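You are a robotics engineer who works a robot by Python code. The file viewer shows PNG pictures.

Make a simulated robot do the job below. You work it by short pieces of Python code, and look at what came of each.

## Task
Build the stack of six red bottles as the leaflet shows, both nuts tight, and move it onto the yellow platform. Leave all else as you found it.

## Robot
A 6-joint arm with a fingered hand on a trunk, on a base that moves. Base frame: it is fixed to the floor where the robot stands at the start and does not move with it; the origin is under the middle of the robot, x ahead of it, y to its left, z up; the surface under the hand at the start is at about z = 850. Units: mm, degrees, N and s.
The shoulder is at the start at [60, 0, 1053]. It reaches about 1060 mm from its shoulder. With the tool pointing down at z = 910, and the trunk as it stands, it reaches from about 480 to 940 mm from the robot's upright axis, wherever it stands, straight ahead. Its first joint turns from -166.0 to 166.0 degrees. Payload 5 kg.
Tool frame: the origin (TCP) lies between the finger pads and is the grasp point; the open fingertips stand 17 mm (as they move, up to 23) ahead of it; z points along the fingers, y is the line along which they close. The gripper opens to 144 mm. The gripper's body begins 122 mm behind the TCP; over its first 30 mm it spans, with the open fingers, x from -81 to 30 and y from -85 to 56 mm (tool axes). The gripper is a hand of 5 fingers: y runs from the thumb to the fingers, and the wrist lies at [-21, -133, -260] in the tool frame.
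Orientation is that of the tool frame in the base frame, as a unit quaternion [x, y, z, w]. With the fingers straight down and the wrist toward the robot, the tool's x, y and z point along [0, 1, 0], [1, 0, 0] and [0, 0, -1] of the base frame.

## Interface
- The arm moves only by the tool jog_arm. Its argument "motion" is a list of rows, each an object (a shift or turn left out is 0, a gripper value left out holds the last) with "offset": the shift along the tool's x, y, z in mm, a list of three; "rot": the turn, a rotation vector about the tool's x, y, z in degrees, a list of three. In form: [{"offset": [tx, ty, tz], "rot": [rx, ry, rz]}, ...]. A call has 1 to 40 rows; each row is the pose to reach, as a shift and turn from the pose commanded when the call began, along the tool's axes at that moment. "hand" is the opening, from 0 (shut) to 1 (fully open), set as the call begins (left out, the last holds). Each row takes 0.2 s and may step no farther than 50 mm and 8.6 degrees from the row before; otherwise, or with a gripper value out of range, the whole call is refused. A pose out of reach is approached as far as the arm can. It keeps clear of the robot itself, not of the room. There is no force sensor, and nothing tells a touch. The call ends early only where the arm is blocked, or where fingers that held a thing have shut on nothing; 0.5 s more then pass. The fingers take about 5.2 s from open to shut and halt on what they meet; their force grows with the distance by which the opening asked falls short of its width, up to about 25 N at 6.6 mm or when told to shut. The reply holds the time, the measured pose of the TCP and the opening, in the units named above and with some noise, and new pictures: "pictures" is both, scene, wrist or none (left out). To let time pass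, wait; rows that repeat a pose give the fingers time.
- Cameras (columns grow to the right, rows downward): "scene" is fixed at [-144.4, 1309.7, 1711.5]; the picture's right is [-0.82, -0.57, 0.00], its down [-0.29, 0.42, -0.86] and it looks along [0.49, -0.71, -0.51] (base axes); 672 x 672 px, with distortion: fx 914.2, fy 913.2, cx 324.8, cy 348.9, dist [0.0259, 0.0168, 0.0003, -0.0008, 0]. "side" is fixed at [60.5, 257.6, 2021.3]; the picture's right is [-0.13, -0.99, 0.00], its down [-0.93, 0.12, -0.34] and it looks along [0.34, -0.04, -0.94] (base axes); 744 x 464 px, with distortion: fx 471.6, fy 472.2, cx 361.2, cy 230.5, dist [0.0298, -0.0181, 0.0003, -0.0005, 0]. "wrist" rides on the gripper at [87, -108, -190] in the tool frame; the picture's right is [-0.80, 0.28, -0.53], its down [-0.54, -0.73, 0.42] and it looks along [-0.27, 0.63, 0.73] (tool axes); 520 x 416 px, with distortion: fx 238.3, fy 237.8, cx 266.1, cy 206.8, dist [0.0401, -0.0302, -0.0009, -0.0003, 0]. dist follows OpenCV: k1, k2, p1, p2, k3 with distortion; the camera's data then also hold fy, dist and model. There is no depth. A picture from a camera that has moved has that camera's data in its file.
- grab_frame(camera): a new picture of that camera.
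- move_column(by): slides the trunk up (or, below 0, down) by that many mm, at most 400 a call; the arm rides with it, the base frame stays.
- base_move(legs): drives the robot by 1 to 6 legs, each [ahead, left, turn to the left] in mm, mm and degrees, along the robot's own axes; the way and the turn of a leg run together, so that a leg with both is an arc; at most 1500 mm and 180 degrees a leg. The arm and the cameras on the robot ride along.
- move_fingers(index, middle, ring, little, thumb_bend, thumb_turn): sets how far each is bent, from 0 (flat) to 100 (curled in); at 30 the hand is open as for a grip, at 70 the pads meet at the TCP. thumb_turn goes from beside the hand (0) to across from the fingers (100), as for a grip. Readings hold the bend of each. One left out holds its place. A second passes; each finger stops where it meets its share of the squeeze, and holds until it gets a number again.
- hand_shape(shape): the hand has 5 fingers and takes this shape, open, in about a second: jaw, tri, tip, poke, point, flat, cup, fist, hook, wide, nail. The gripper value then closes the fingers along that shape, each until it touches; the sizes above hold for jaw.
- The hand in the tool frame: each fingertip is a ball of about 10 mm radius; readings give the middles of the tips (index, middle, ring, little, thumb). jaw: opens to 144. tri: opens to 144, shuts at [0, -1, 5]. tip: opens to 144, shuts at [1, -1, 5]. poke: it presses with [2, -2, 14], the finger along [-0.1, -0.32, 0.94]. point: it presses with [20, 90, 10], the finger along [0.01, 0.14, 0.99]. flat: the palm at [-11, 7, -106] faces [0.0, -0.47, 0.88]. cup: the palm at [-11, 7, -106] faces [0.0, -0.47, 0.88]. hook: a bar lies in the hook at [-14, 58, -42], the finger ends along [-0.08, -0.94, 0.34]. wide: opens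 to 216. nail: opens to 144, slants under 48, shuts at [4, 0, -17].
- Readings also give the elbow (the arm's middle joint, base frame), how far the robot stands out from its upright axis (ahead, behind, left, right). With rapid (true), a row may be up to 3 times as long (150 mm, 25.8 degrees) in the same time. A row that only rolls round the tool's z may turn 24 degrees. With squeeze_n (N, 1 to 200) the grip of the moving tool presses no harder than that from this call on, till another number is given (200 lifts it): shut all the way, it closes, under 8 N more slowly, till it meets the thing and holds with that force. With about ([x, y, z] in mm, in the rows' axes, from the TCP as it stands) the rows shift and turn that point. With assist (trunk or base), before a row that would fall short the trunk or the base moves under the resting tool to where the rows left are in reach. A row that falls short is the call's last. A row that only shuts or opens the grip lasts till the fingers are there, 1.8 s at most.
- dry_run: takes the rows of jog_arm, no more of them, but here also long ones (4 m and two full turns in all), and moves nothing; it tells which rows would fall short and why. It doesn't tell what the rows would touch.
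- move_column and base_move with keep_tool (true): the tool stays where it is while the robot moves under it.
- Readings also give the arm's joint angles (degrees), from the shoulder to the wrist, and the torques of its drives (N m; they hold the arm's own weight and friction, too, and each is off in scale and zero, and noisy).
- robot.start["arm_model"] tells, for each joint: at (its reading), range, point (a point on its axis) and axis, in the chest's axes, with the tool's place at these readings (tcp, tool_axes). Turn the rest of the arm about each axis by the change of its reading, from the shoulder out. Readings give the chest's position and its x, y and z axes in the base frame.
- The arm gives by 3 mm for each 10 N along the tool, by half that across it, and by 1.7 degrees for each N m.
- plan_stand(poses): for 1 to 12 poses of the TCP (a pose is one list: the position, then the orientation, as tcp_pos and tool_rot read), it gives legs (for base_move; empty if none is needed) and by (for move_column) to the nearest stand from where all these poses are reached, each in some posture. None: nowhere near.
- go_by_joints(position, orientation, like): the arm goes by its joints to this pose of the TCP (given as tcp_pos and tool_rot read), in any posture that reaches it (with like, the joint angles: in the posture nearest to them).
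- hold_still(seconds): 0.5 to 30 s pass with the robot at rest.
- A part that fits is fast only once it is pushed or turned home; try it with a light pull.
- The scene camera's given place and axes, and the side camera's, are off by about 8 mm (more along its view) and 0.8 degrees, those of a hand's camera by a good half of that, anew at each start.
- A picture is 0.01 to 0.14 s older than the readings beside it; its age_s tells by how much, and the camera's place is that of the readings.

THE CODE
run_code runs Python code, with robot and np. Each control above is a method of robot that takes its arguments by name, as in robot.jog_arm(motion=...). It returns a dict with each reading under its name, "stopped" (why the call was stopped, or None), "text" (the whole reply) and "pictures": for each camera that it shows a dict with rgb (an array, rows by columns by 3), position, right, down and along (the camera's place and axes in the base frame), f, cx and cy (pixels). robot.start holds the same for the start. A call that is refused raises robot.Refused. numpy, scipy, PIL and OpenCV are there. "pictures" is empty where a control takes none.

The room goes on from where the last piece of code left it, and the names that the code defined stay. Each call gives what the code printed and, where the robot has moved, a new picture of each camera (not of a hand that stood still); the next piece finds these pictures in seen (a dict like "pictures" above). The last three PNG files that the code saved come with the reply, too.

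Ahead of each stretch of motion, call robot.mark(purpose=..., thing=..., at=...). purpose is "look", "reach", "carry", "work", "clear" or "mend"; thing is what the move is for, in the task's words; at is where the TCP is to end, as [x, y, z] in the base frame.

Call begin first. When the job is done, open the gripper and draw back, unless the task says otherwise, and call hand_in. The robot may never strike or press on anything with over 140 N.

Request:
begin()

```text
The code runs in /workdir/runs/start0.
time_s: 0.0
tcp_pos: [375.5, -257.1, 1108.2]
tool_rot: [0.707, 0.707, 0.0, 0.0]
finger_gap: 143.7
shape: jaw
bend: [30.0, 30.0, 30.0, 30.0, 30.0, 97.0]
fingertips: [[8.6, 80.5, 4.9], [-16.5, 82.1, 6.1], [-38.9, 82.6, 0.3], [-60.8, 80.2, -26.3], [-0.1, -83.3, 2.4]]
joint angles: [56.7, -19.0, 0.0, 118.8, 14.0, 73.6, -88.8]
joint torques: [0.99, -10.38, 0.26, -16.35, 1.96, 0.01, -0.02]
elbow: [15.2, 64.4, 1397.3]
trunk travel left (down, up): [-462.0, 128.0]
robot x, y, heading: [1.4, -1.2, -0.2]
stands out: [484.0, 319.0, 319.0, 346.0]
chest position: [-0.6, 0.2, 1053.6]
chest axes: [[1.0, 0.0, -0.0001], [0.0, 1.0, 0.0001], [0.0001, -0.0001, 1.0]]
at 0 s; pictures: scene, wrist, side
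```

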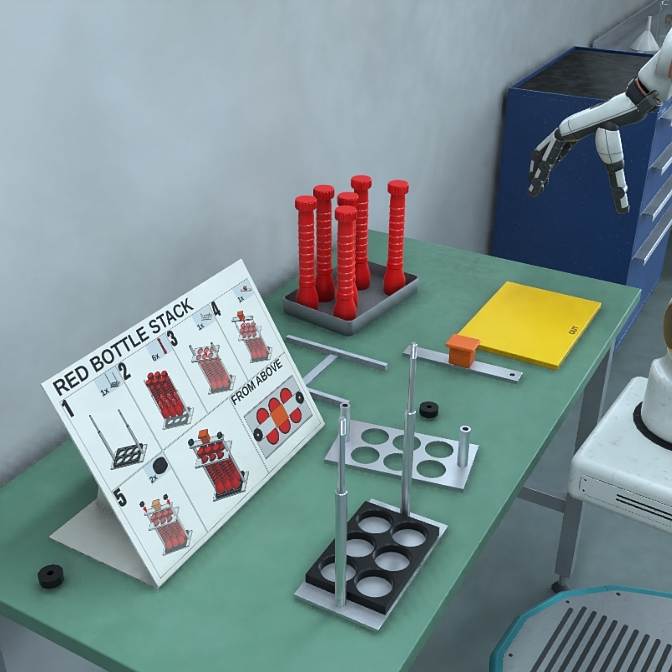

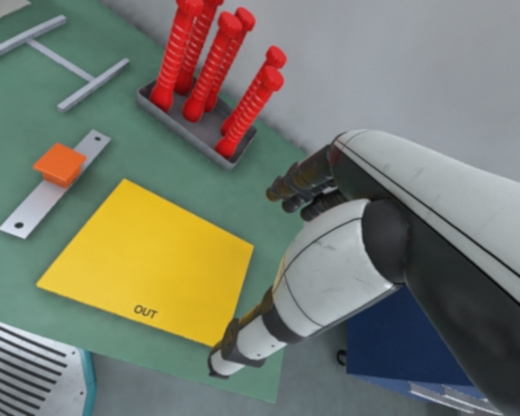

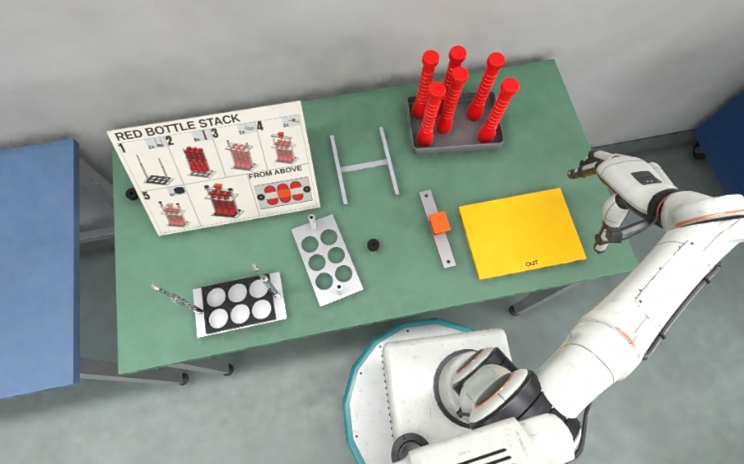

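```python
import cv2, json
from PIL import Image
S=robot.start
print(S.keys())
print(S['arm_model'])
for k,v in S['pictures'].items():
    print(k,{a:b for a,b in v.items() if a!='rgb'})
def crop(img,box,s,name):
    x0,y0,x1,y1=box
    im=cv2.resize(img[y0:y1,x0:x1],None,fx=s,fy=s,interpolation=cv2.INTER_CUBIC)
    Image.fromarray(im).save(name)
sc=S['pictures']['scene']['rgb']; sd=S['pictures']['side']['rgb']
crop(sc,(30,250,340,600),3.5,'a.png')
crop(sd,(100,90,330,245),5,'b.png')
```

```text
dict_keys(['stopped', 'text', 'time_s', 'tcp_pos', 'tool_rot', 'finger_gap', 'shape', 'bend', 'fingertips', 'joint angles', 'joint torques', 'elbow', 'trunk travel left (down, up)', 'robot x, y, heading', 'stands out', 'chest position', 'chest axes', 'pictures', 'arm_model'])
{'at': [56.75, -18.99, 0.0, 118.82, 14.04, 73.62, -88.77], 'range': [[-164.0, 164.0], [-84.0, 118.0], [0.0, 0.0], [2.0, 147.0], [-164.0, 164.0], [-164.0, 164.0], [-172.0, 172.0]], 'point': [[59.9, 0.1, -171.4], [59.9, 0.1, 0.2], [41.0, 29.0, 100.6], [17.1, 65.4, 347.5], [91.7, -48.4, 363.6], [242.4, -278.3, 316.0], [284.5, -278.3, 260.1]], 'axis': [[0.0001, -0.0001, -1.0], [0.8363, 0.5483, 0.0], [0.0, 0.0, 0.0], [0.8363, 0.5483, 0.0], [0.5403, -0.824, -0.1707], [0.9924, 0.0185, 0.1216], [0.6018, -0.0002, -0.7986]], 'slides': [False, False, False, False, False, False, False], 'tcp': [375.7, -257.0, 55.8], 'tool_axes': [[0.0001, 1.0, -0.0002], [1.0, -0.0001, 0.0], [0.0, -0.0002, -1.0]]}
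scene {'position': array([-144.4, 1309.7, 1711.5]), 'right': array([-0.8229, -0.5681,  0.    ]), 'down': array([-0.2889,  0.4184, -0.8611]), 'along': array([ 0.4892, -0.7086, -0.5085]), 'f': 914.2, 'cx': 324.8, 'cy': 348.9, 'fy': 913.2, 'dist': array([ 0.0259,  0.0168,  0.0003, -0.0008,  0.    ]), 'model': 'radial', 'age_s': 0.033}
wrist {'position': array([ 267.6, -168.8, 1296.4]), 'right': array([ 0.284 , -0.7959,  0.5348]), 'down': array([-0.7259, -0.5429, -0.4224]), 'along': array([ 0.6264, -0.2682, -0.7319]), 'f': 238.3, 'cx': 266.1, 'cy': 206.8, 'fy': 237.8, 'dist': array([ 0.0401, -0.0302, -0.0009, -0.0003,  0.    ]), 'model': 'radial', 'age_s': 0.042}
side {'position': array([  60.5,  257.6, 2021.3]), 'right': array([-0.1302, -0.9915,  0.    ]), 'down': array([-0.9315,  0.1224, -0.3425]), 'along': array([ 0.3395, -0.0446, -0.9395]), 'f': 471.6, 'cx': 361.2, 'cy': 230.5, 'fy': 472.2, 'dist': array([ 0.0298, -0.0181,  0.0003, -0.0005,  0.    ]), 'model': 'radial', 'age_s': 0.035}
at 0 s; pictures: a.png, b.png
```

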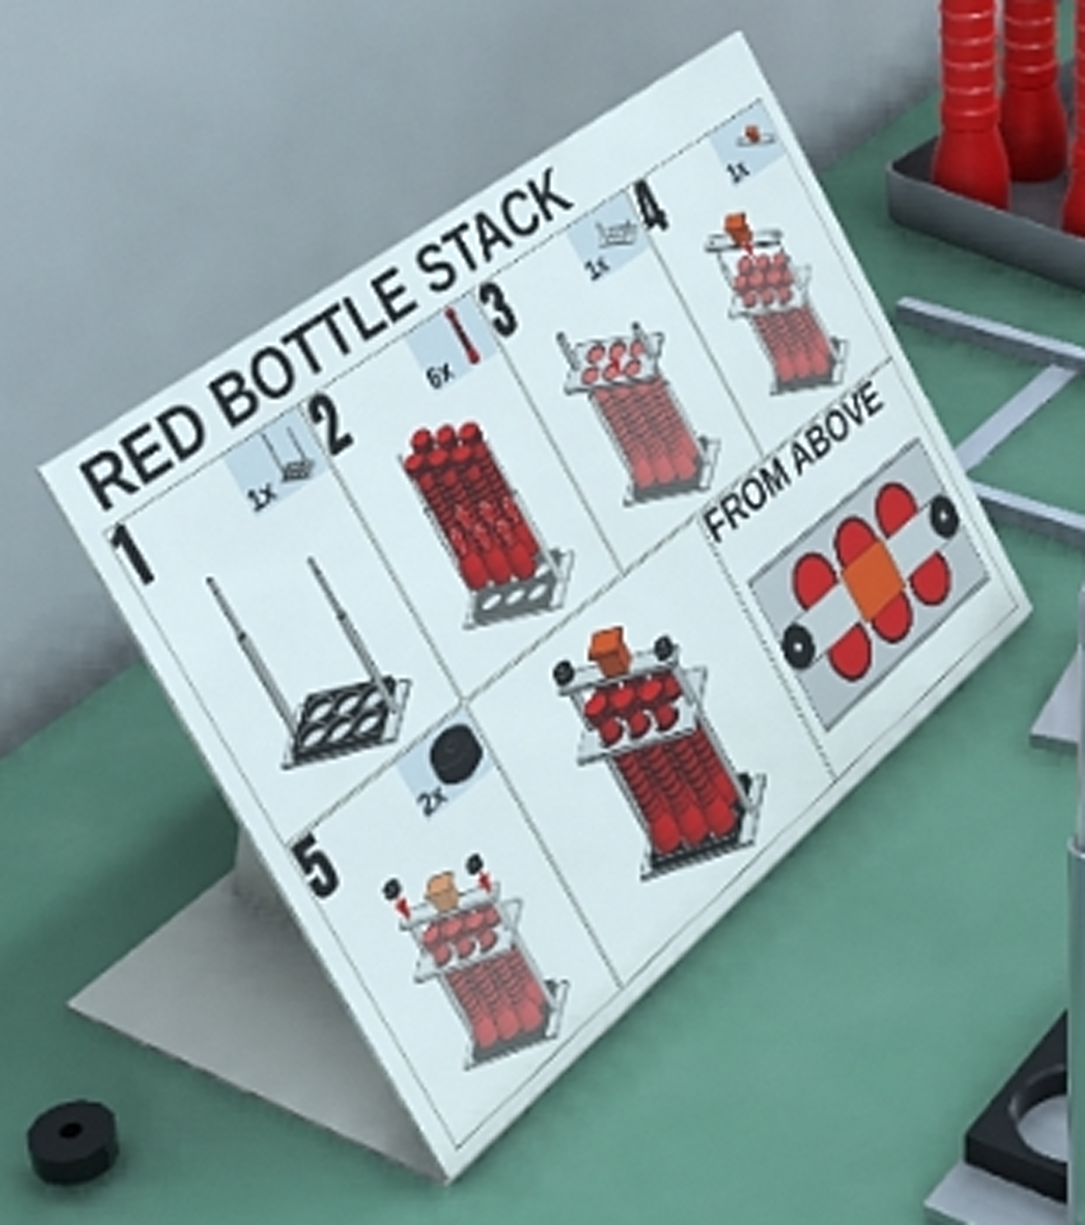

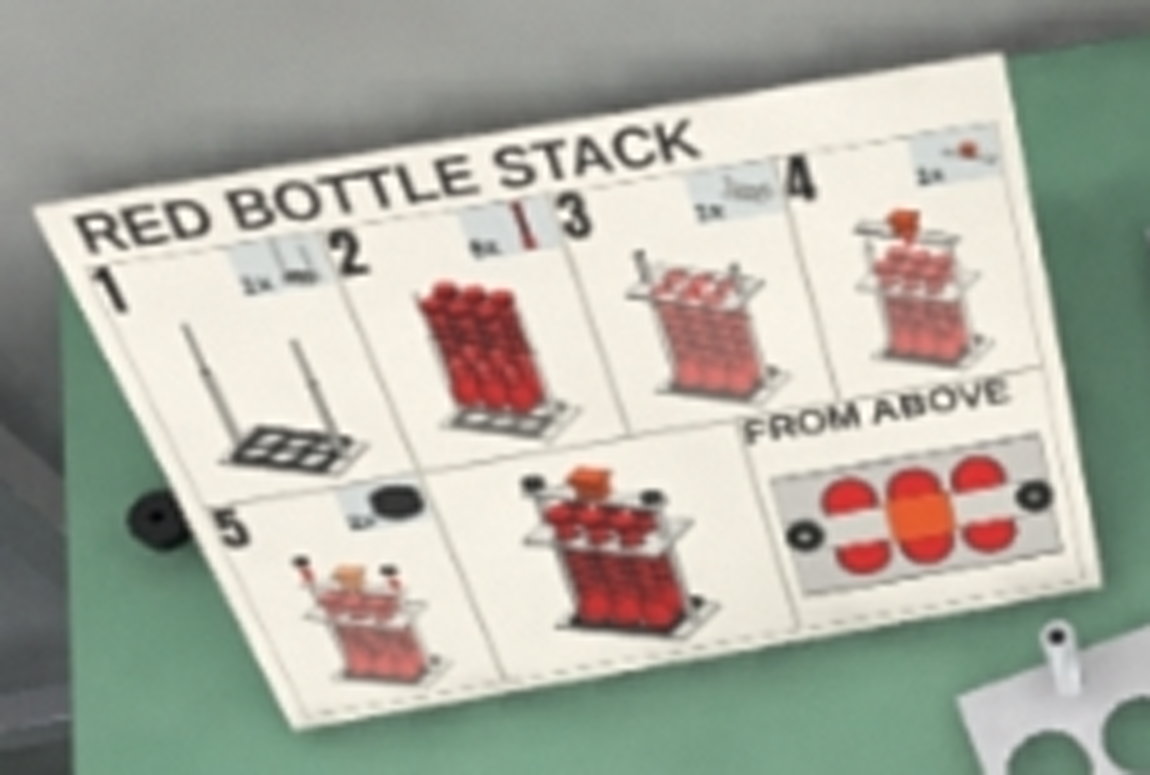

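```python
import time
def avg(cam,n=6):
    ims=[]
    for i in range(n):
        r=robot.grab_frame(camera=cam); p=r['pictures'][cam]; ims.append(p['rgb'].astype(np.float32))
    p=dict(p); p['rgb']=np.clip(np.mean(ims,0)+.5,0,255).astype(np.uint8); p['r']=r
    return p
t=time.time()
SC0=avg('scene',8); SD0=avg('side',8); W0=avg('wrist',8)
print(time.time()-t, SC0['r']['text'])
crop(SC0['rgb'],(270,320,540,650),4,'a.png')
crop(SC0['rgb'],(270,160,440,345),6,'b.png')
crop(SD0['rgb'],(140,190,400,350),5,'c.png')
```

```text
16.051762104034424 taken
at 0 s; pictures: a.png, b.png, c.png
```

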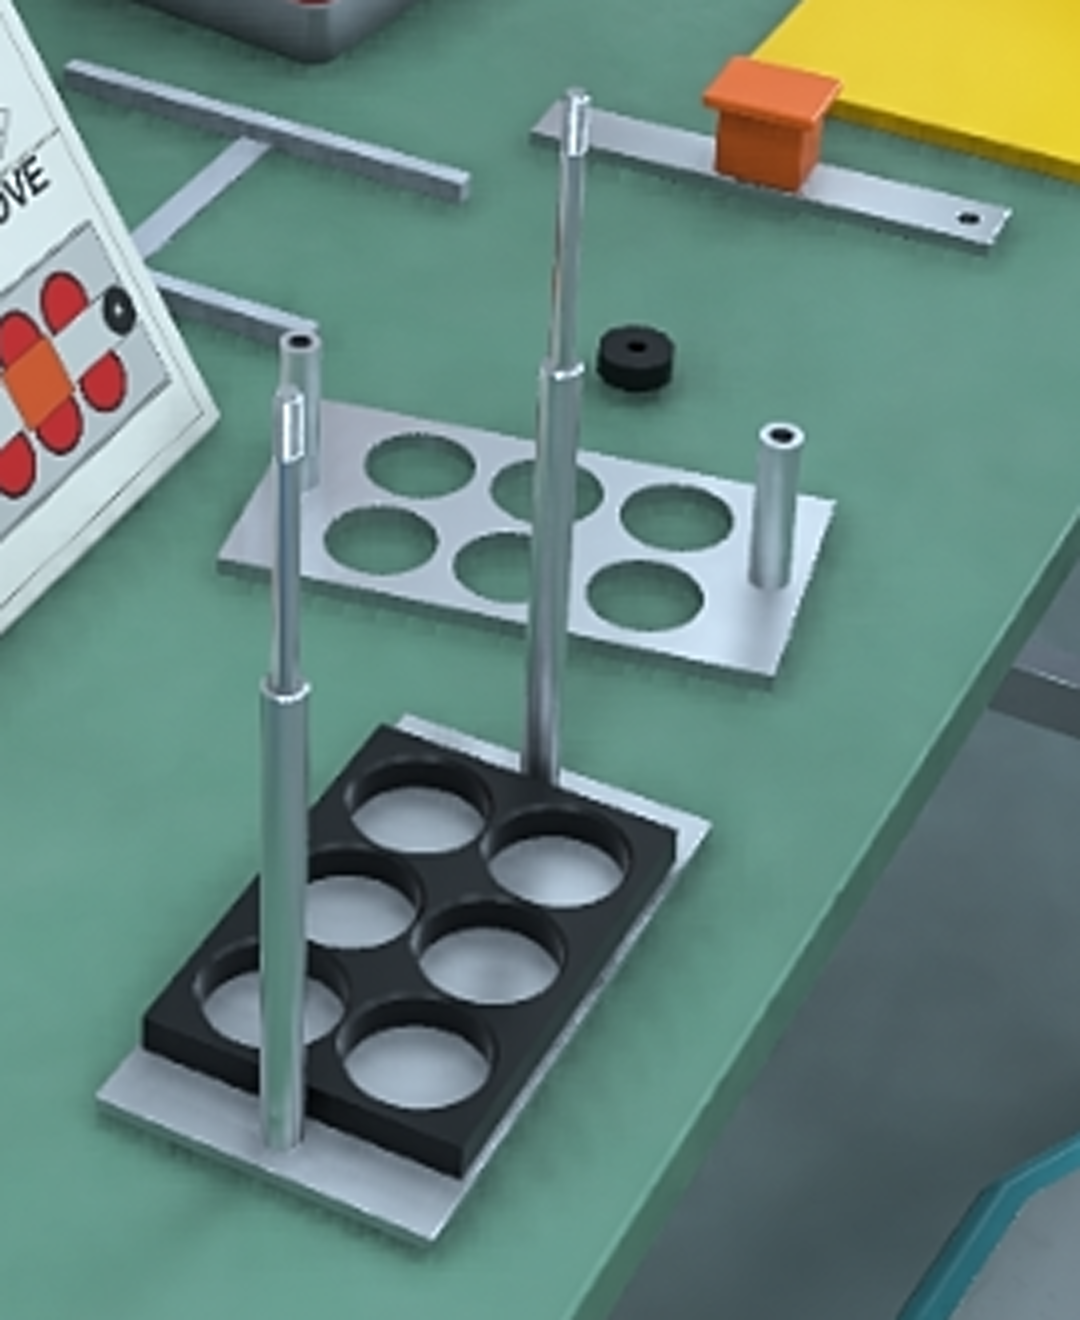

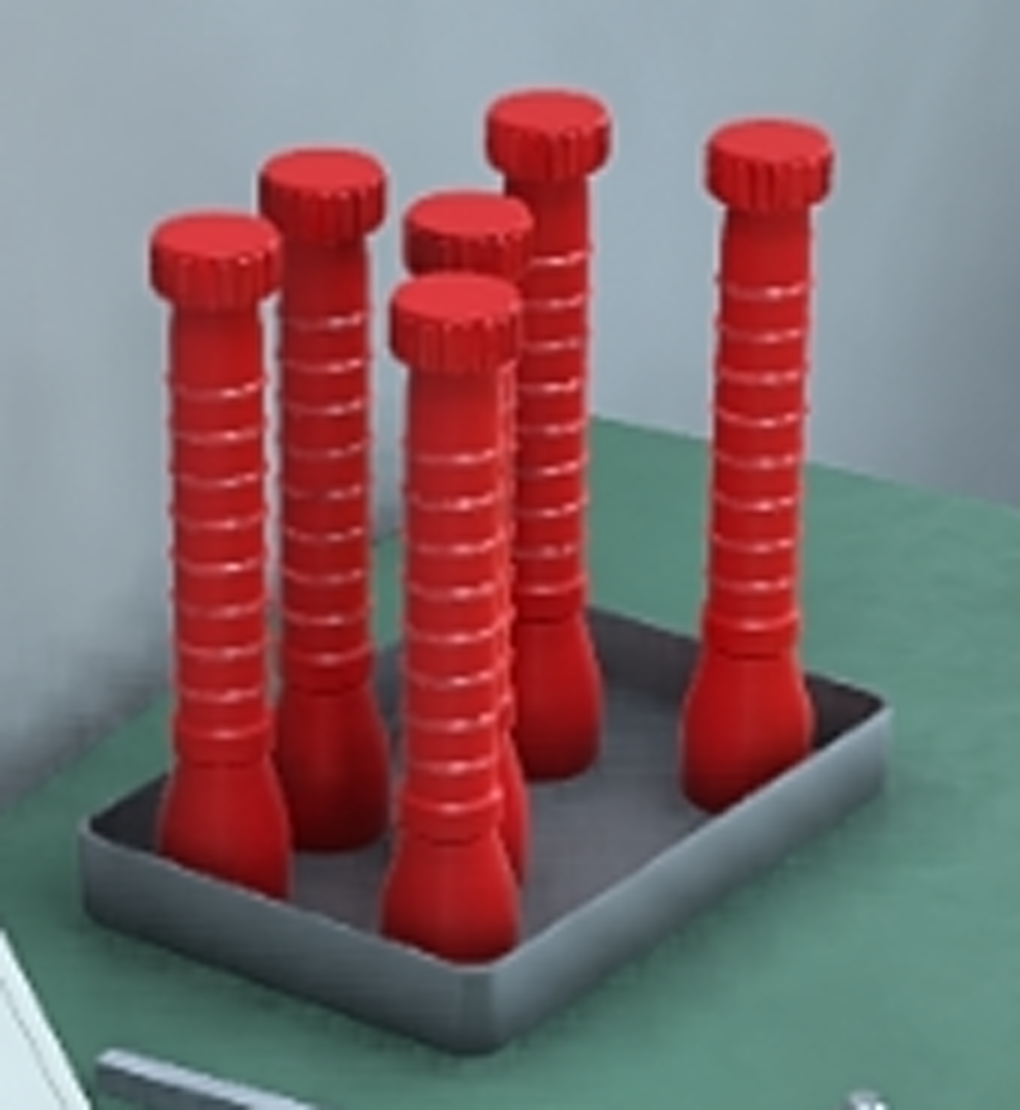

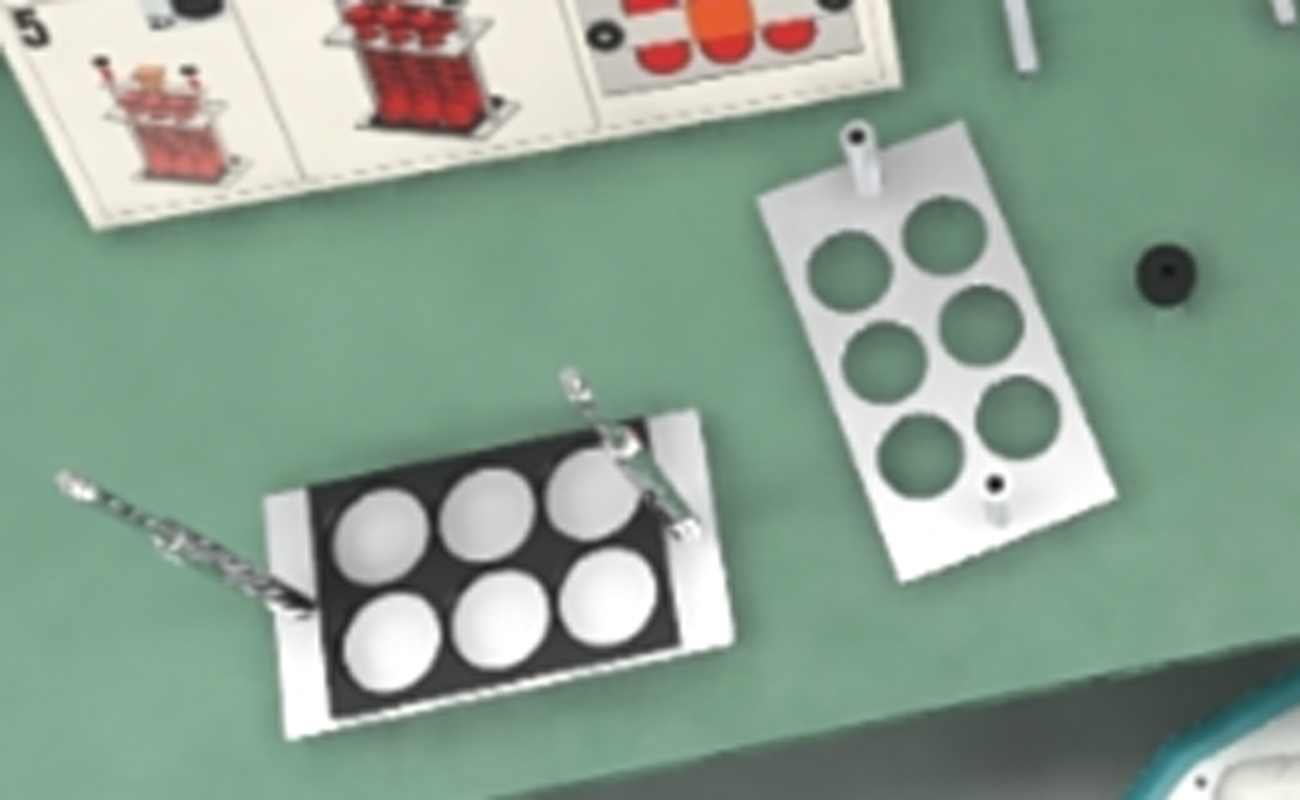

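```python
def rect(img,pts,W,H):
    M=cv2.getPerspectiveTransform(np.float32(pts),np.float32([[0,0],[W,0],[W,H],[0,H]]))
    return cv2.warpPerspective(img,M,(W,H),flags=cv2.INTER_LANCZOS4)
Image.fromarray(rect(SC0['rgb'],[[41,383],[241,259],[325,424],[158,588]],1400,1000)).save('a.png')
crop(SD0['rgb'],(310,30,600,290),4.5,'b.png')
crop(W0['rgb'],(0,0,320,416),3,'c.png')
```

```text
at 0 s; pictures: a.png, b.png, c.png
```

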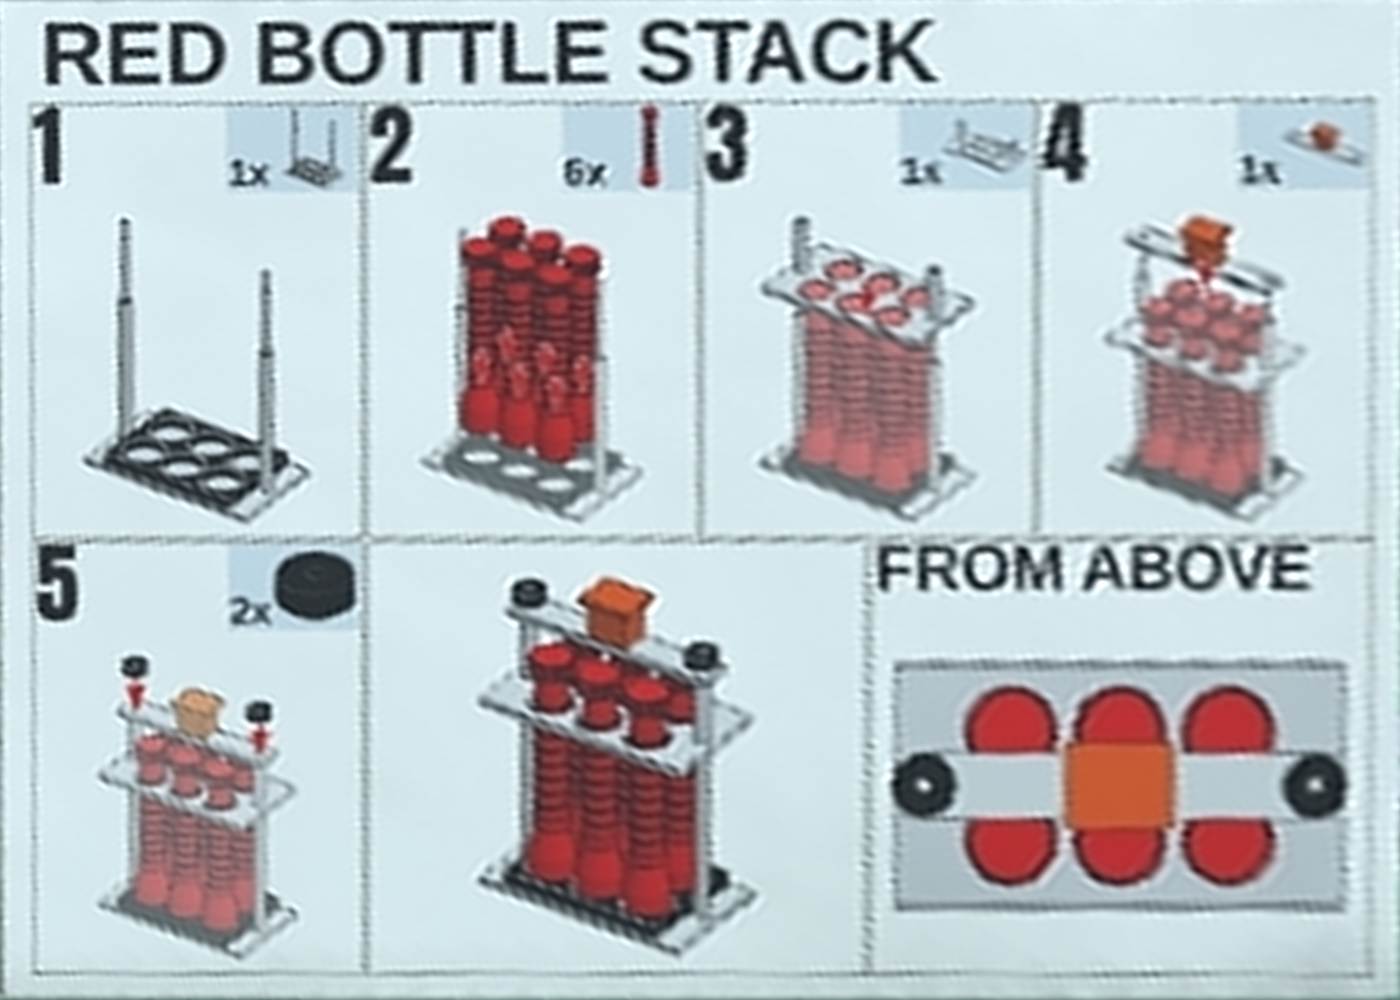

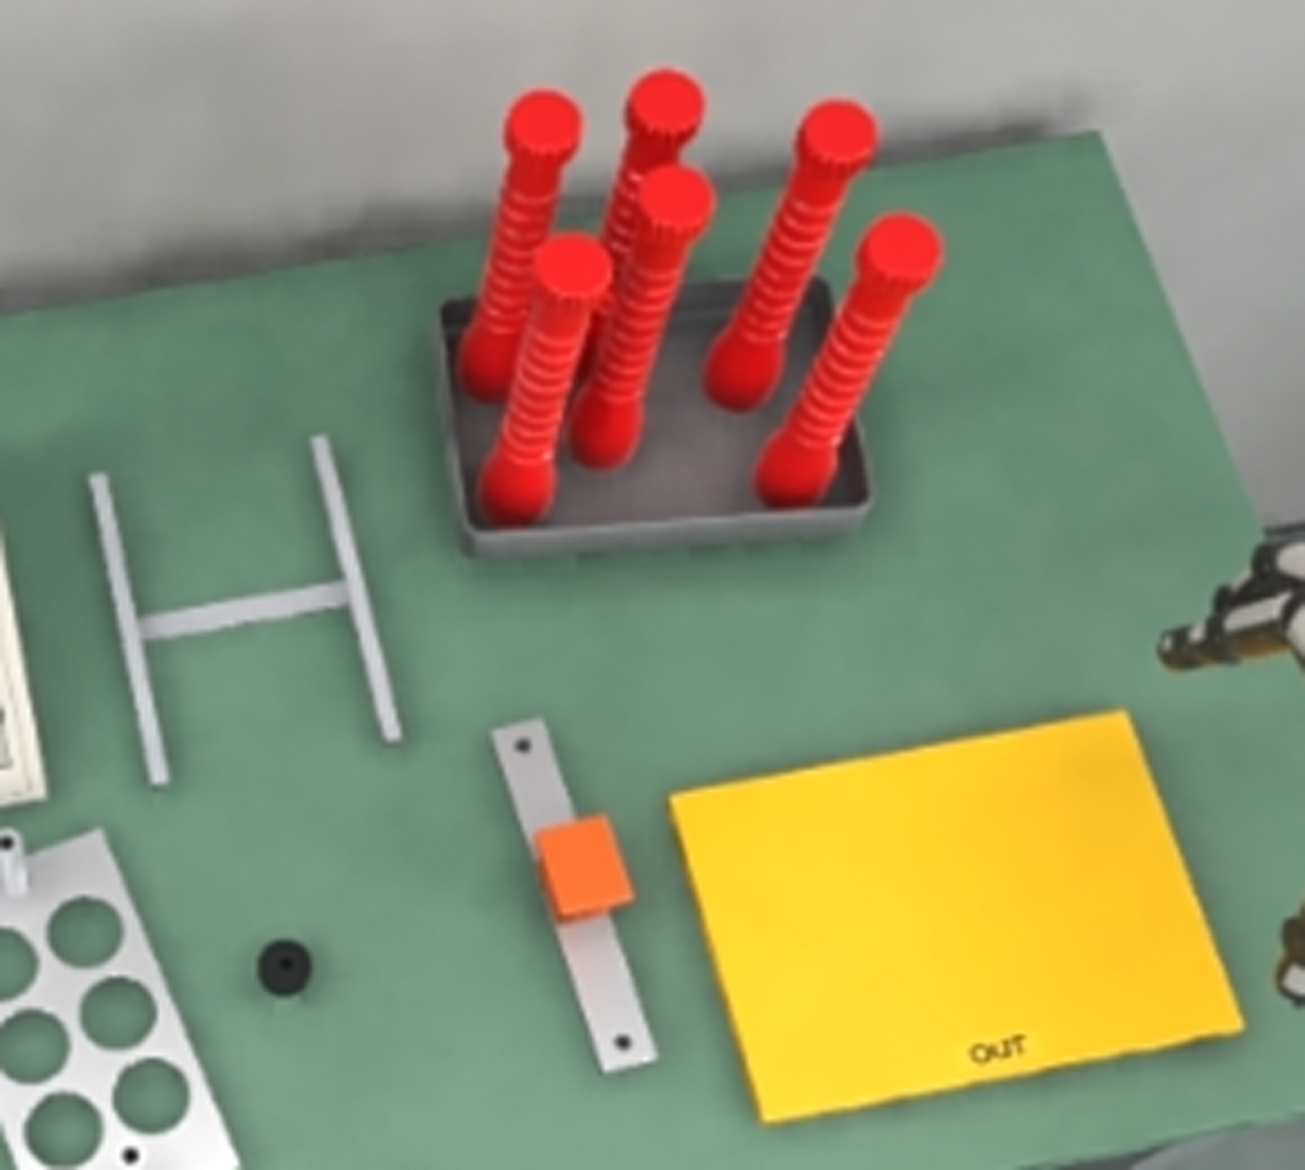

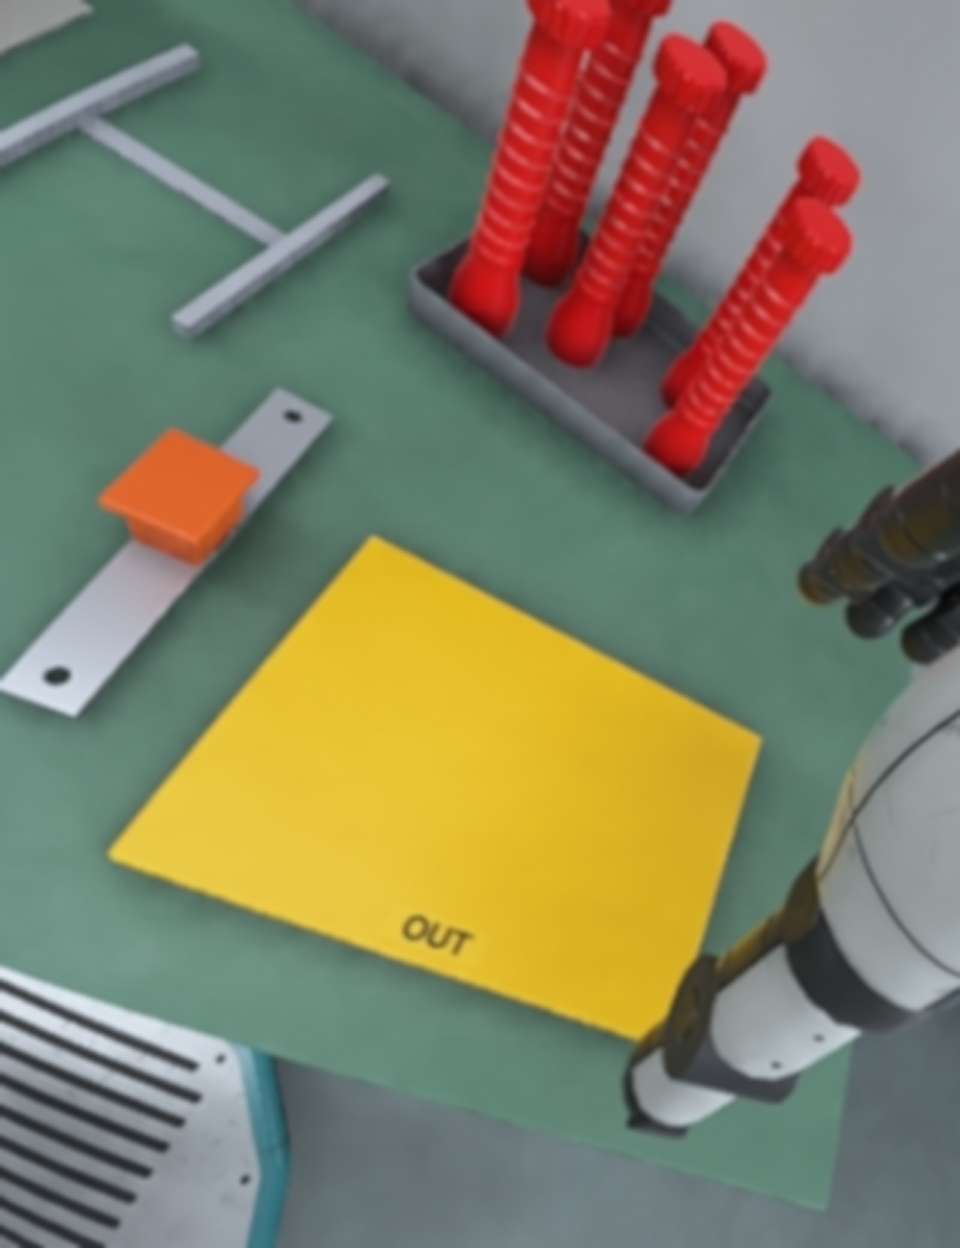

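```python
from scipy.spatial.transform import Rotation as Rot
from scipy.optimize import least_squares
np.set_printoptions(precision=1,suppress=True,linewidth=160)
class Cam:
    def __init__(s,p):
        R=np.array([p['right'],p['down'],p['along']],float); U,_,Vt=np.linalg.svd(R); s.R=U@Vt
        s.c=np.array(p['position'],float); s.K=np.array([[p['f'],0,p['cx']],[0,p['fy'],p['cy']],[0,0,1]]); s.d=np.array(p['dist'],float)
    def copy(s):
        import copy; return copy.deepcopy(s)
    def corr(s,v):
        o=Cam.__new__(Cam); o.K=s.K;o.d=s.d
        o.c=s.c+s.R.T@np.array(v[:3]); o.R=Rot.from_rotvec(np.radians(v[3:6])).as_matrix()@s.R; return o
    def proj(s,P):
        P=np.asarray(P,float); q=(P-s.c)@s.R.T; x=q[...,0]/q[...,2]; y=q[...,1]/q[...,2]
        k1,k2,p1,p2,k3=s.d; r2=x*x+y*y; f=1+k1*r2+k2*r2*r2
        xd=x*f+2*p1*x*y+p2*(r2+2*x*x); yd=y*f+p1*(r2+2*y*y)+2*p2*x*y
        return np.stack([s.K[0,0]*xd+s.K[0,2],s.K[1,1]*yd+s.K[1,2]],-1)
    def ray(s,uv):
        q=cv2.undistortPointsIter(np.array(uv,float).reshape(-1,1,2),s.K,s.d,None,None,(3,50,1e-9)).reshape(-1,2)
        d=np.c_[q,np.ones(len(q))]@s.R; d/=np.linalg.norm(d,axis=1)[:,None]
        return d[0] if np.ndim(uv)==1 else d
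    def atz(s,uv,z):
        d=s.ray(uv); return s.c+d*((z-s.c[2])/d[...,2:3])
def tri(obs):
    A=np.zeros((3,3));b=np.zeros(3)
    for c,uv in obs:
        d=c.ray(uv); M=np.eye(3)-np.outer(d,d); A+=M; b+=M@c.c
    P=np.linalg.solve(A,b)
    r=least_squares(lambda P:np.concatenate([c.proj(P)-uv for c,uv in obs]),P)
    return r.x,r.fun
def px(o,s): return lambda u,v:np.array([o[0]+(u+.5)/s-.5,o[1]+(v+.5)/s-.5])
A=px((270,320),4);B=px((270,160),6);C=px((140,190),5);D=px((310,30),4.5);E=px((0,0),3)
obs={
'rodR_top':dict(scene=A(577,94),side=C(570,377)),
'rodR_sh':dict(scene=A(562,371),side=C(622,441)),
'rodL_top':dict(scene=A(290,393),side=C(65,480)),
'rodL_sh':dict(scene=A(286,690),side=C(170,540)),
'tubeF':dict(scene=A(300,341),side=C(857,136)),
'tubeN':dict(scene=A(781,435),side=C(995,484)),
'nut1':dict(scene=A(637,346),side=C(1167,270)),
'barN':dict(scene=A(968,218),side=D(623,1042),w0=E(57,676)),
'barF':dict(side=D(523,745),w0=E(292,416)),
'pl_FL':dict(scene=A(219,559),side=C(757,197)),
'pl_NL':dict(scene=A(775,675),side=C(902,583)),
'pl_NR':dict(scene=A(836,501),side=C(1118,495)),
'b_FL':dict(scene=A(97,1098),side=C(264,496)),
'b_NL':dict(scene=A(430,1238),side=C(286,740)),
'b_NR':dict(scene=A(711,824),side=C(735,642)),
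'b_FR':dict(scene=A(403,714),side=C(697,408)),
'h_FL':dict(scene=A(703,94),side=D(535,829),w0=E(173,428)),
'h_FR':dict(scene=A(737,58),side=D(607,815),w0=E(260,470)),
'h_NR':dict(scene=A(843,80),side=D(634,901),w0=E(190,541)),
'h_NL':dict(scene=A(812,115),side=D(559,916),w0=E(98,498)),
'c1':dict(scene=B(215,234),side=D(543,122)),
'c2':dict(scene=B(322,170),side=D(665,101),w0=E(737,48)),
'c3':dict(scene=B(548,110),side=D(838,131),w0=E(831,163)),
'c4':dict(scene=B(455,296),side=D(573,264)),
'c5':dict(scene=B(468,214),side=D(676,197),w0=E(693,59)),
'c6':dict(scene=B(769,141),side=D(900,245),w0=E(822,226)),
'y_FL':dict(side=D(670,796),w0=E(373,535)),
'y_FR':dict(side=D(1127,711),w0=E(762,739)),
'y_NL':dict(side=D(763,1122),w0=E(108,855)),
}
cams0=dict(scene=Cam(SC0),side=Cam(SD0),w0=Cam(W0))
for k,o in obs.items():
    P,r=tri([(cams0[c],uv) for c,uv in o.items()]); print(k,P,r)
crop(SC0['rgb'],(440,120,672,390),4.5,'a.png')
crop(SD0['rgb'],(540,120,700,290),6,'b.png')
crop(SC0['rgb'],(0,480,200,672),5,'c.png')
```

```text
rodR_top [ 330.2  429.9 1134.7] [-2.2 -1.   1.4  3.4]
rodR_sh [ 330.3  429.7 1029.1] [-2.2 -1.   1.5  3.7]
rodL_top [ 312.   620.  1136.8] [-2.5 -1.3  1.9  4.5]
rodL_sh [ 311.8  619.8 1032. ] [-2.  -1.   1.6  3.8]
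tubeF [503.3 323.  915.5] [-2.1 -1.1  1.5  3.4]
tubeN [319.  275.3 916.8] [-1.7 -0.7  1.1  2.8]
nut1 [432.7 174.6 857.2] [-1.9 -0.8  1.2  3. ]
barN [361.1   0.2 857.1] [-0.5 -1.5 -2.4  3.4  1.1  0.1]
barF [544.5  22.1 871.4] [-0.6  3.   1.5 -1.3]
pl_FL [501.1 382.1 848. ] [-2.3 -1.2  1.7  4. ]
pl_NL [289.4 327.6 851.6] [-1.9 -0.7  1.3  3.2]
pl_NR [320.3 215.3 849.3] [-1.9 -0.7  1.2  3.1]
b_FL [370.6 638.3 851.7] [-2.4 -1.2  2.1  4.9]
b_NL [251.1 629.1 854.1] [-1.9 -0.8  1.6  3.9]
b_NR [270.9 411.9 850.5] [-2.  -0.7  1.4  3.5]
b_FR [391.5 421.9 849.7] [-2.  -0.9  1.5  3.6]
h_FL [478.   36.2 900.4] [-1.2 -2.3 -2.6  4.1  1.1  0.7]
h_FR [482.7  -4.6 899.1] [-1.4 -2.7 -3.3  3.7  1.1  1.4]
h_NR [430.8  -9.8 900.6] [-0.4 -2.  -3.3  3.1  1.2  0.7]
h_NL [426.8  29.8 901.9] [-0.7 -1.4 -1.8  3.   0.8  0.2]
c1 [ 819.5  -15.4 1078.1] [-1.9 -1.3  1.3  2.7]
c2 [ 812.3  -66.6 1090.6] [-1.3 -4.  -3.7  3.9  1.6  1.9]
c3 [ 782.8 -154.6 1089.7] [-1.3 -3.6 -3.8  3.4  2.   2. ]
c4 [ 727.8  -14.6 1078.1] [-1.9 -1.2  1.2  2.5]
c5 [ 750.5  -58.7 1092.3] [-1.  -4.4 -4.2  3.6  1.3  2.1]
c6 [ 708.3 -171.2 1089.5] [-1.3 -3.5 -3.6  3.1  1.6  2. ]
y_FL [500.6 -56.8 876.4] [-0.4  2.5  1.2 -1.1]
y_FR [ 524.6 -335.8  868.7] [-1.6  1.7  1.9 -0.3]
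y_NL [304.5 -71.7 876.2] [ 0.7  1.8  0.2 -0.9]
at 0 s; pictures: a.png, b.png, c.png
```

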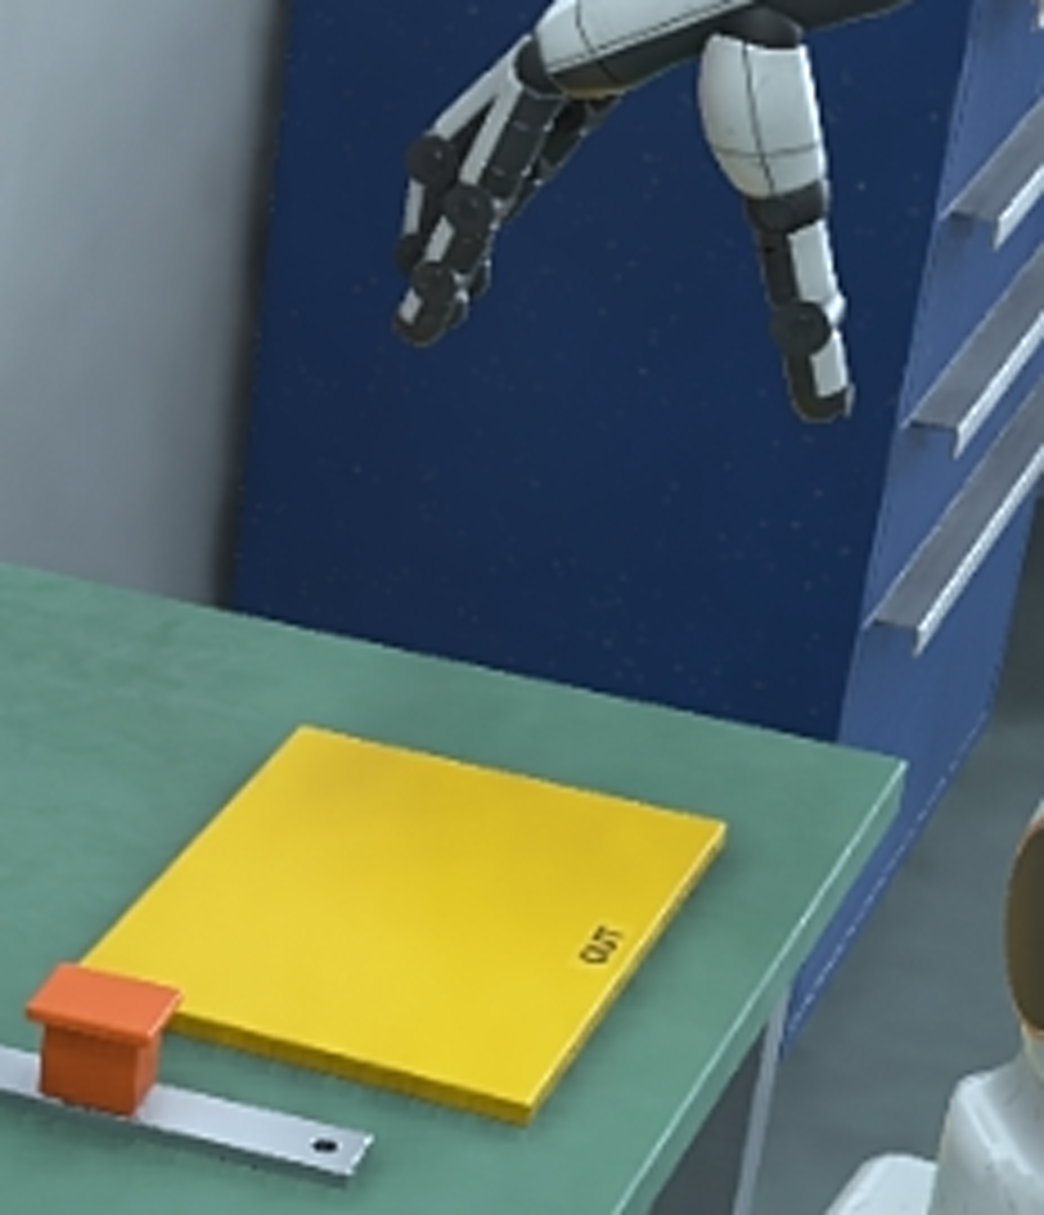

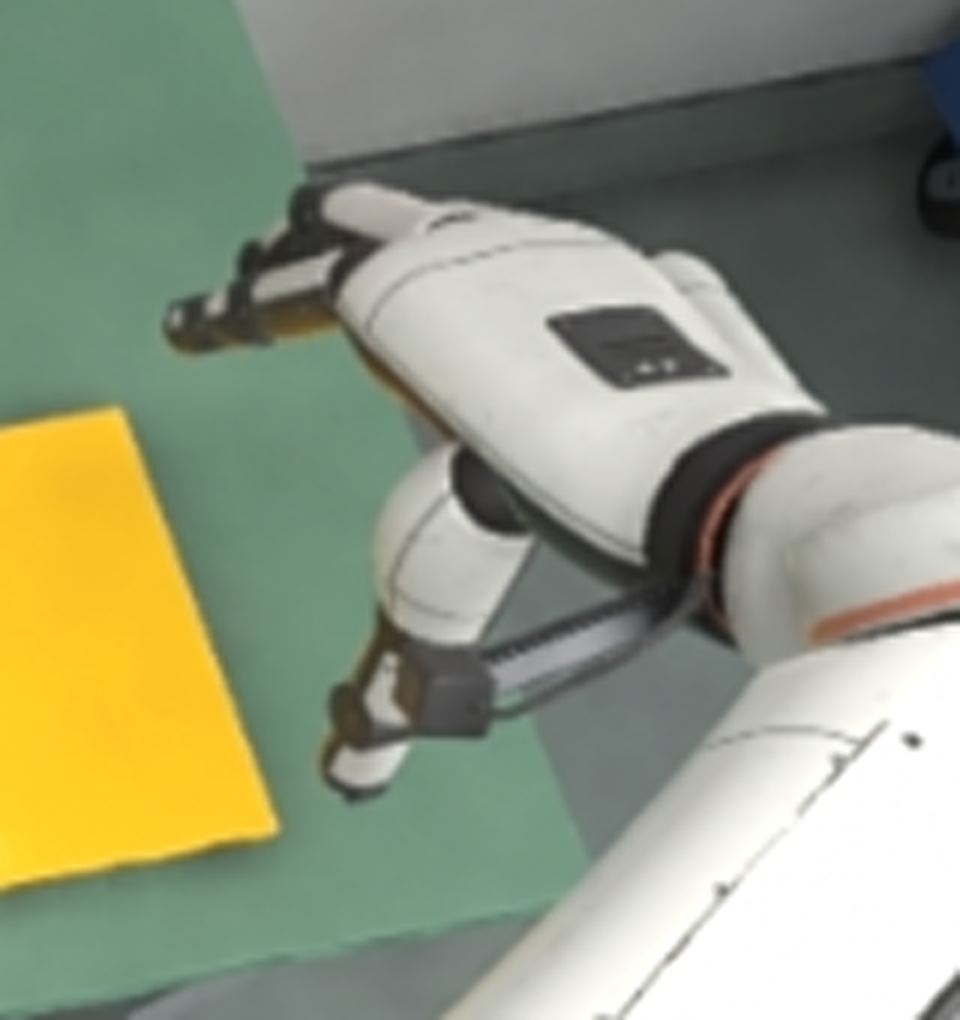

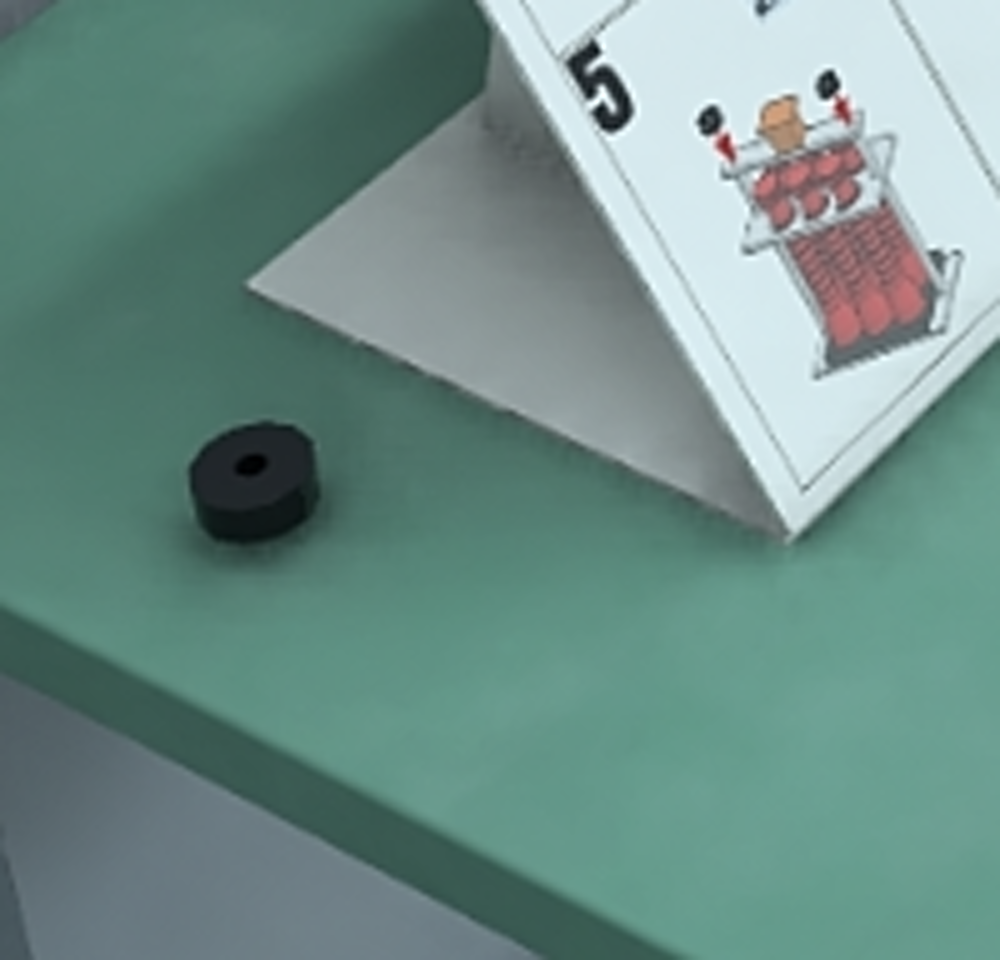

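```python
F=px((440,120),4.5);G=px((540,120),6);H=px((0,480),5);L1=px((100,90),5);L2=px((30,250),3.5)
obs['y_FR']['scene']=F(301,726); obs['y_NL']['scene']=F(529,1106); obs['y_NR']=dict(scene=F(726,824),side=D(1244,1026))
obs['t_NR']=dict(scene=F(906,763),w0=E(826,1208))
obs['nut2']=dict(scene=H(252,465),side=L1(155,516))
obs['lf_BL']=dict(scene=H(790,538),side=L1(295,729))
obs['lf_BR']=dict(scene=A(219,414),side=L1(1101,586))
obs['lf_TL']=dict(scene=L2(39,467),side=L1(33,206))
obs['lf_TR']=dict(scene=L2(740,31),side=L1(1003,53))
def TR(r): return np.array(r['tcp_pos'],float),Rot.from_quat(r['tool_rot']).as_matrix()
p,R=TR(S); tips=np.array(S['fingertips'])@R.T+p
known=[('scene',tips[0],F(420,322),1.5),('scene',tips[4],F(820,393),1.5),('side',tips[0],G(193,323),1.5),('side',tips[4],G(355,768),1.5)]
zgroups=[['c1','c2','c3','c4','c5','c6'],['pl_FL','pl_NL','pl_NR'],['b_FL','b_NL','b_NR','b_FR'],['h_FL','h_FR','h_NR','h_NL'],['y_FL','y_FR','y_NL','y_NR'],['nut1','nut2'],['rodR_top','rodL_top'],['rodR_sh','rodL_sh'],['tubeF','tubeN'],['barN','barF'],['lf_BL','lf_BR'],['lf_TL','lf_TR']]
vgroups=[['rodR_top','rodR_sh'],['rodL_top','rodL_sh']]
PT={}
def BA(verbose=True):
    global cv,PT,cams
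    names=[k for k in obs if len(obs[k])>=2]
    P0=np.array([PT[k] if k in PT else tri([(cams0[c],uv) for c,uv in obs[k].items()])[0] for k in names]); ix={k:i for i,k in enumerate(names)}
    ws=[k for k in cams0 if k.startswith('w')]
    def mk(x):
        cs=dict(scene=cams0['scene'].corr(x[:6]),side=cams0['side'].corr(x[6:12]))
        for i,w in enumerate(ws): cs[w]=cams0[w].corr(x[12:18]+x[18+6*i:24+6*i])
        return cs
    n0=18+6*len(ws)
    byc={c:([ix[k] for k in names if c in obs[k]],np.array([obs[k][c] for k in names if c in obs[k]])) for c in cams0}
    def res(x):
        cs=mk(x);P=x[n0:].reshape(-1,3);r=[]
        for c,(ii,uv) in byc.items():
            if len(ii): r.append(((cs[c].proj(P[ii])-uv)/0.35).ravel())
        for c,Q,uv,s in known: r.append((cs[c].proj(Q)-uv)/s)
        for g in zgroups:
            z=P[[ix[k] for k in g if k in ix],2]; r.append((z-z.mean())/0.2)
        for a,b in vgroups: r.append((P[ix[a],:2]-P[ix[b],:2])/0.2)
        r.append(x[:6]/[5,5,9,.5,.5,.5]); r.append(x[6:12]/[5,5,9,.5,.5,.5]); r.append(x[12:18]/[3,3,5,.3,.3,.3])
        r.append(x[18:n0]/np.tile([.3,.3,.3,.05,.05,.05],len(ws)))
        return np.concatenate(r)
    s=least_squares(res,np.r_[np.zeros(n0),P0.ravel()],loss='soft_l1',f_scale=2)
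    cv=s.x[:18];cams=mk(s.x);P=s.x[n0:].reshape(-1,3)
    cov=np.linalg.inv(s.jac.T@s.jac); sd=np.sqrt(np.diag(cov))
    for k in names: PT[k]=P[ix[k]]
    with np.printoptions(precision=2): print(cv.reshape(3,6),'\n',sd[:18].reshape(3,6),'cost',s.cost,len(s.fun)-len(s.x))
    if verbose:
        for k in names: print(k,PT[k],sd[n0+3*ix[k]:n0+3*ix[k]+3],'max res %.1f'%max(np.abs(cams[c].proj(PT[k])-uv).max() for c,uv in obs[k].items()))
        for c,Q,uv,s_ in known: print(c,cams[c].proj(Q)-uv)
BA()
print(W0['position'],S['pictures']['wrist']['position'],W0['along'].tolist(),S['pictures']['wrist']['along'].tolist())
```

```text
[[ 1.19 -0.61 -1.59 -0.28  0.   -0.16]
 [-3.79 -0.69  8.24  0.48 -0.24  0.55]
 [ 1.39  2.22  1.89  0.07 -0.47  0.06]] 
 [[4.06 2.94 7.09 0.09 0.13 0.13]
 [2.93 2.69 4.24 0.14 0.11 0.15]
 [2.16 1.94 2.49 0.16 0.23 0.16]] cost 39.70324575186061 105
rodR_top [ 326.7  428.9 1140.8] [2.2 2.9 2.3] max res 0.1
rodR_sh [ 326.7  428.9 1036.2] [2.2 2.9 2.5] max res 0.4
rodL_top [ 309.8  616.8 1140.8] [2.6 3.5 2.3] max res 0.2
rodL_sh [ 309.8  616.8 1036.3] [2.6 3.5 2.5] max res 0.7
tubeF [497.6 324.4 925.3] [2.4 2.8 2.8] max res 0.0
tubeN [315.6 275.6 925.3] [2.1 2.6 2.8] max res 0.1
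nut1 [427.4 177.4 868.5] [2.1 2.5 3. ] max res 0.3
barN [361.9  -6.6 859.1] [1.9 2.2 2.9] max res 0.2
barF [548.9  19.3 859.2] [2.4 2.4 3. ] max res 0.2
pl_FL [495.5 383.1 858.6] [2.6 3.  2.9] max res 0.4
pl_NL [287.  326.4 858.6] [2.2 2.7 2.9] max res 0.2
pl_NR [316.9 216.  858.6] [2.1 2.5 2.9] max res 0.3
b_FL [368.4 635.7 857.9] [2.9 3.7 3. ] max res 0.3
b_NL [250.3 625.4 857.9] [2.8 3.6 3. ] max res 0.7
b_NR [268.5 410.5 857.9] [2.4 2.9 3. ] max res 0.1
b_FR [388.1 421.1 857.9] [2.5 3.  3. ] max res 0.1
h_FL [477.9  29.5 902.3] [2.  2.3 2.8] max res 0.4
h_FR [482.2 -10.9 902.3] [2.  2.3 2.8] max res 1.1
h_NR [431.  -16.1 902.3] [1.9 2.2 2.8] max res 0.7
h_NL [427.3  23.1 902.4] [1.9 2.3 2.8] max res 1.1
c1 [ 803.2   -2.7 1092.8] [3.  2.7 2.4] max res 0.2
c2 [ 808.6  -69.4 1092.8] [3.  2.6 2.4] max res 0.3
c3 [ 778.1 -156.  1092.8] [3.  2.6 2.4] max res 0.3
c4 [ 713.7   -2.7 1092.8] [2.7 2.5 2.4] max res 0.1
c5 [ 748.3  -62.4 1092.9] [2.8 2.5 2.4] max res 0.8
c6 [ 703.9 -172.7 1092.8] [2.7 2.5 2.4] max res 0.2
y_FL [505.9 -60.4 861.8] [2.2 2.3 2.9] max res 0.3
y_FR [ 526.6 -341.1  861.7] [2.3 2.9 2.9] max res 0.2
y_NL [306.3 -75.4 861.7] [1.8 2.2 2.9] max res 0.3
y_NR [ 327.9 -355.   861.8] [1.9 2.9 2.9] max res 0.2
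t_NR [ 287.8 -489.5  847.9] [2.  4.  3.5] max res 0.1
nut2 [643.6 790.2 868.6] [3.6 4.5 3. ] max res 0.1
lf_BL [521.  722.6 856. ] [3.2 4.1 3.1] max res 0.5
lf_BR [551.2 302.  856.1] [2.6 2.9 3.1] max res 0.5
lf_TL [ 671.6  732.1 1116.9] [3.3 4.3 2.4] max res 0.1
lf_TR [ 700.8  312.6 1116.9] [2.8 3.  2.4] max res 0.3
scene [0.3 0.6]
scene [-0.3  0.2]
side [0.6 1.1]
side [ 0.5 -1.2]
[ 267.6 -168.8 1296.4] [ 267.6 -168.8 1296.4] [0.6264, -0.2682, -0.7319] [0.6264, -0.2682, -0.7319]
at 0 s; pictures: none, as the robot has not moved
```

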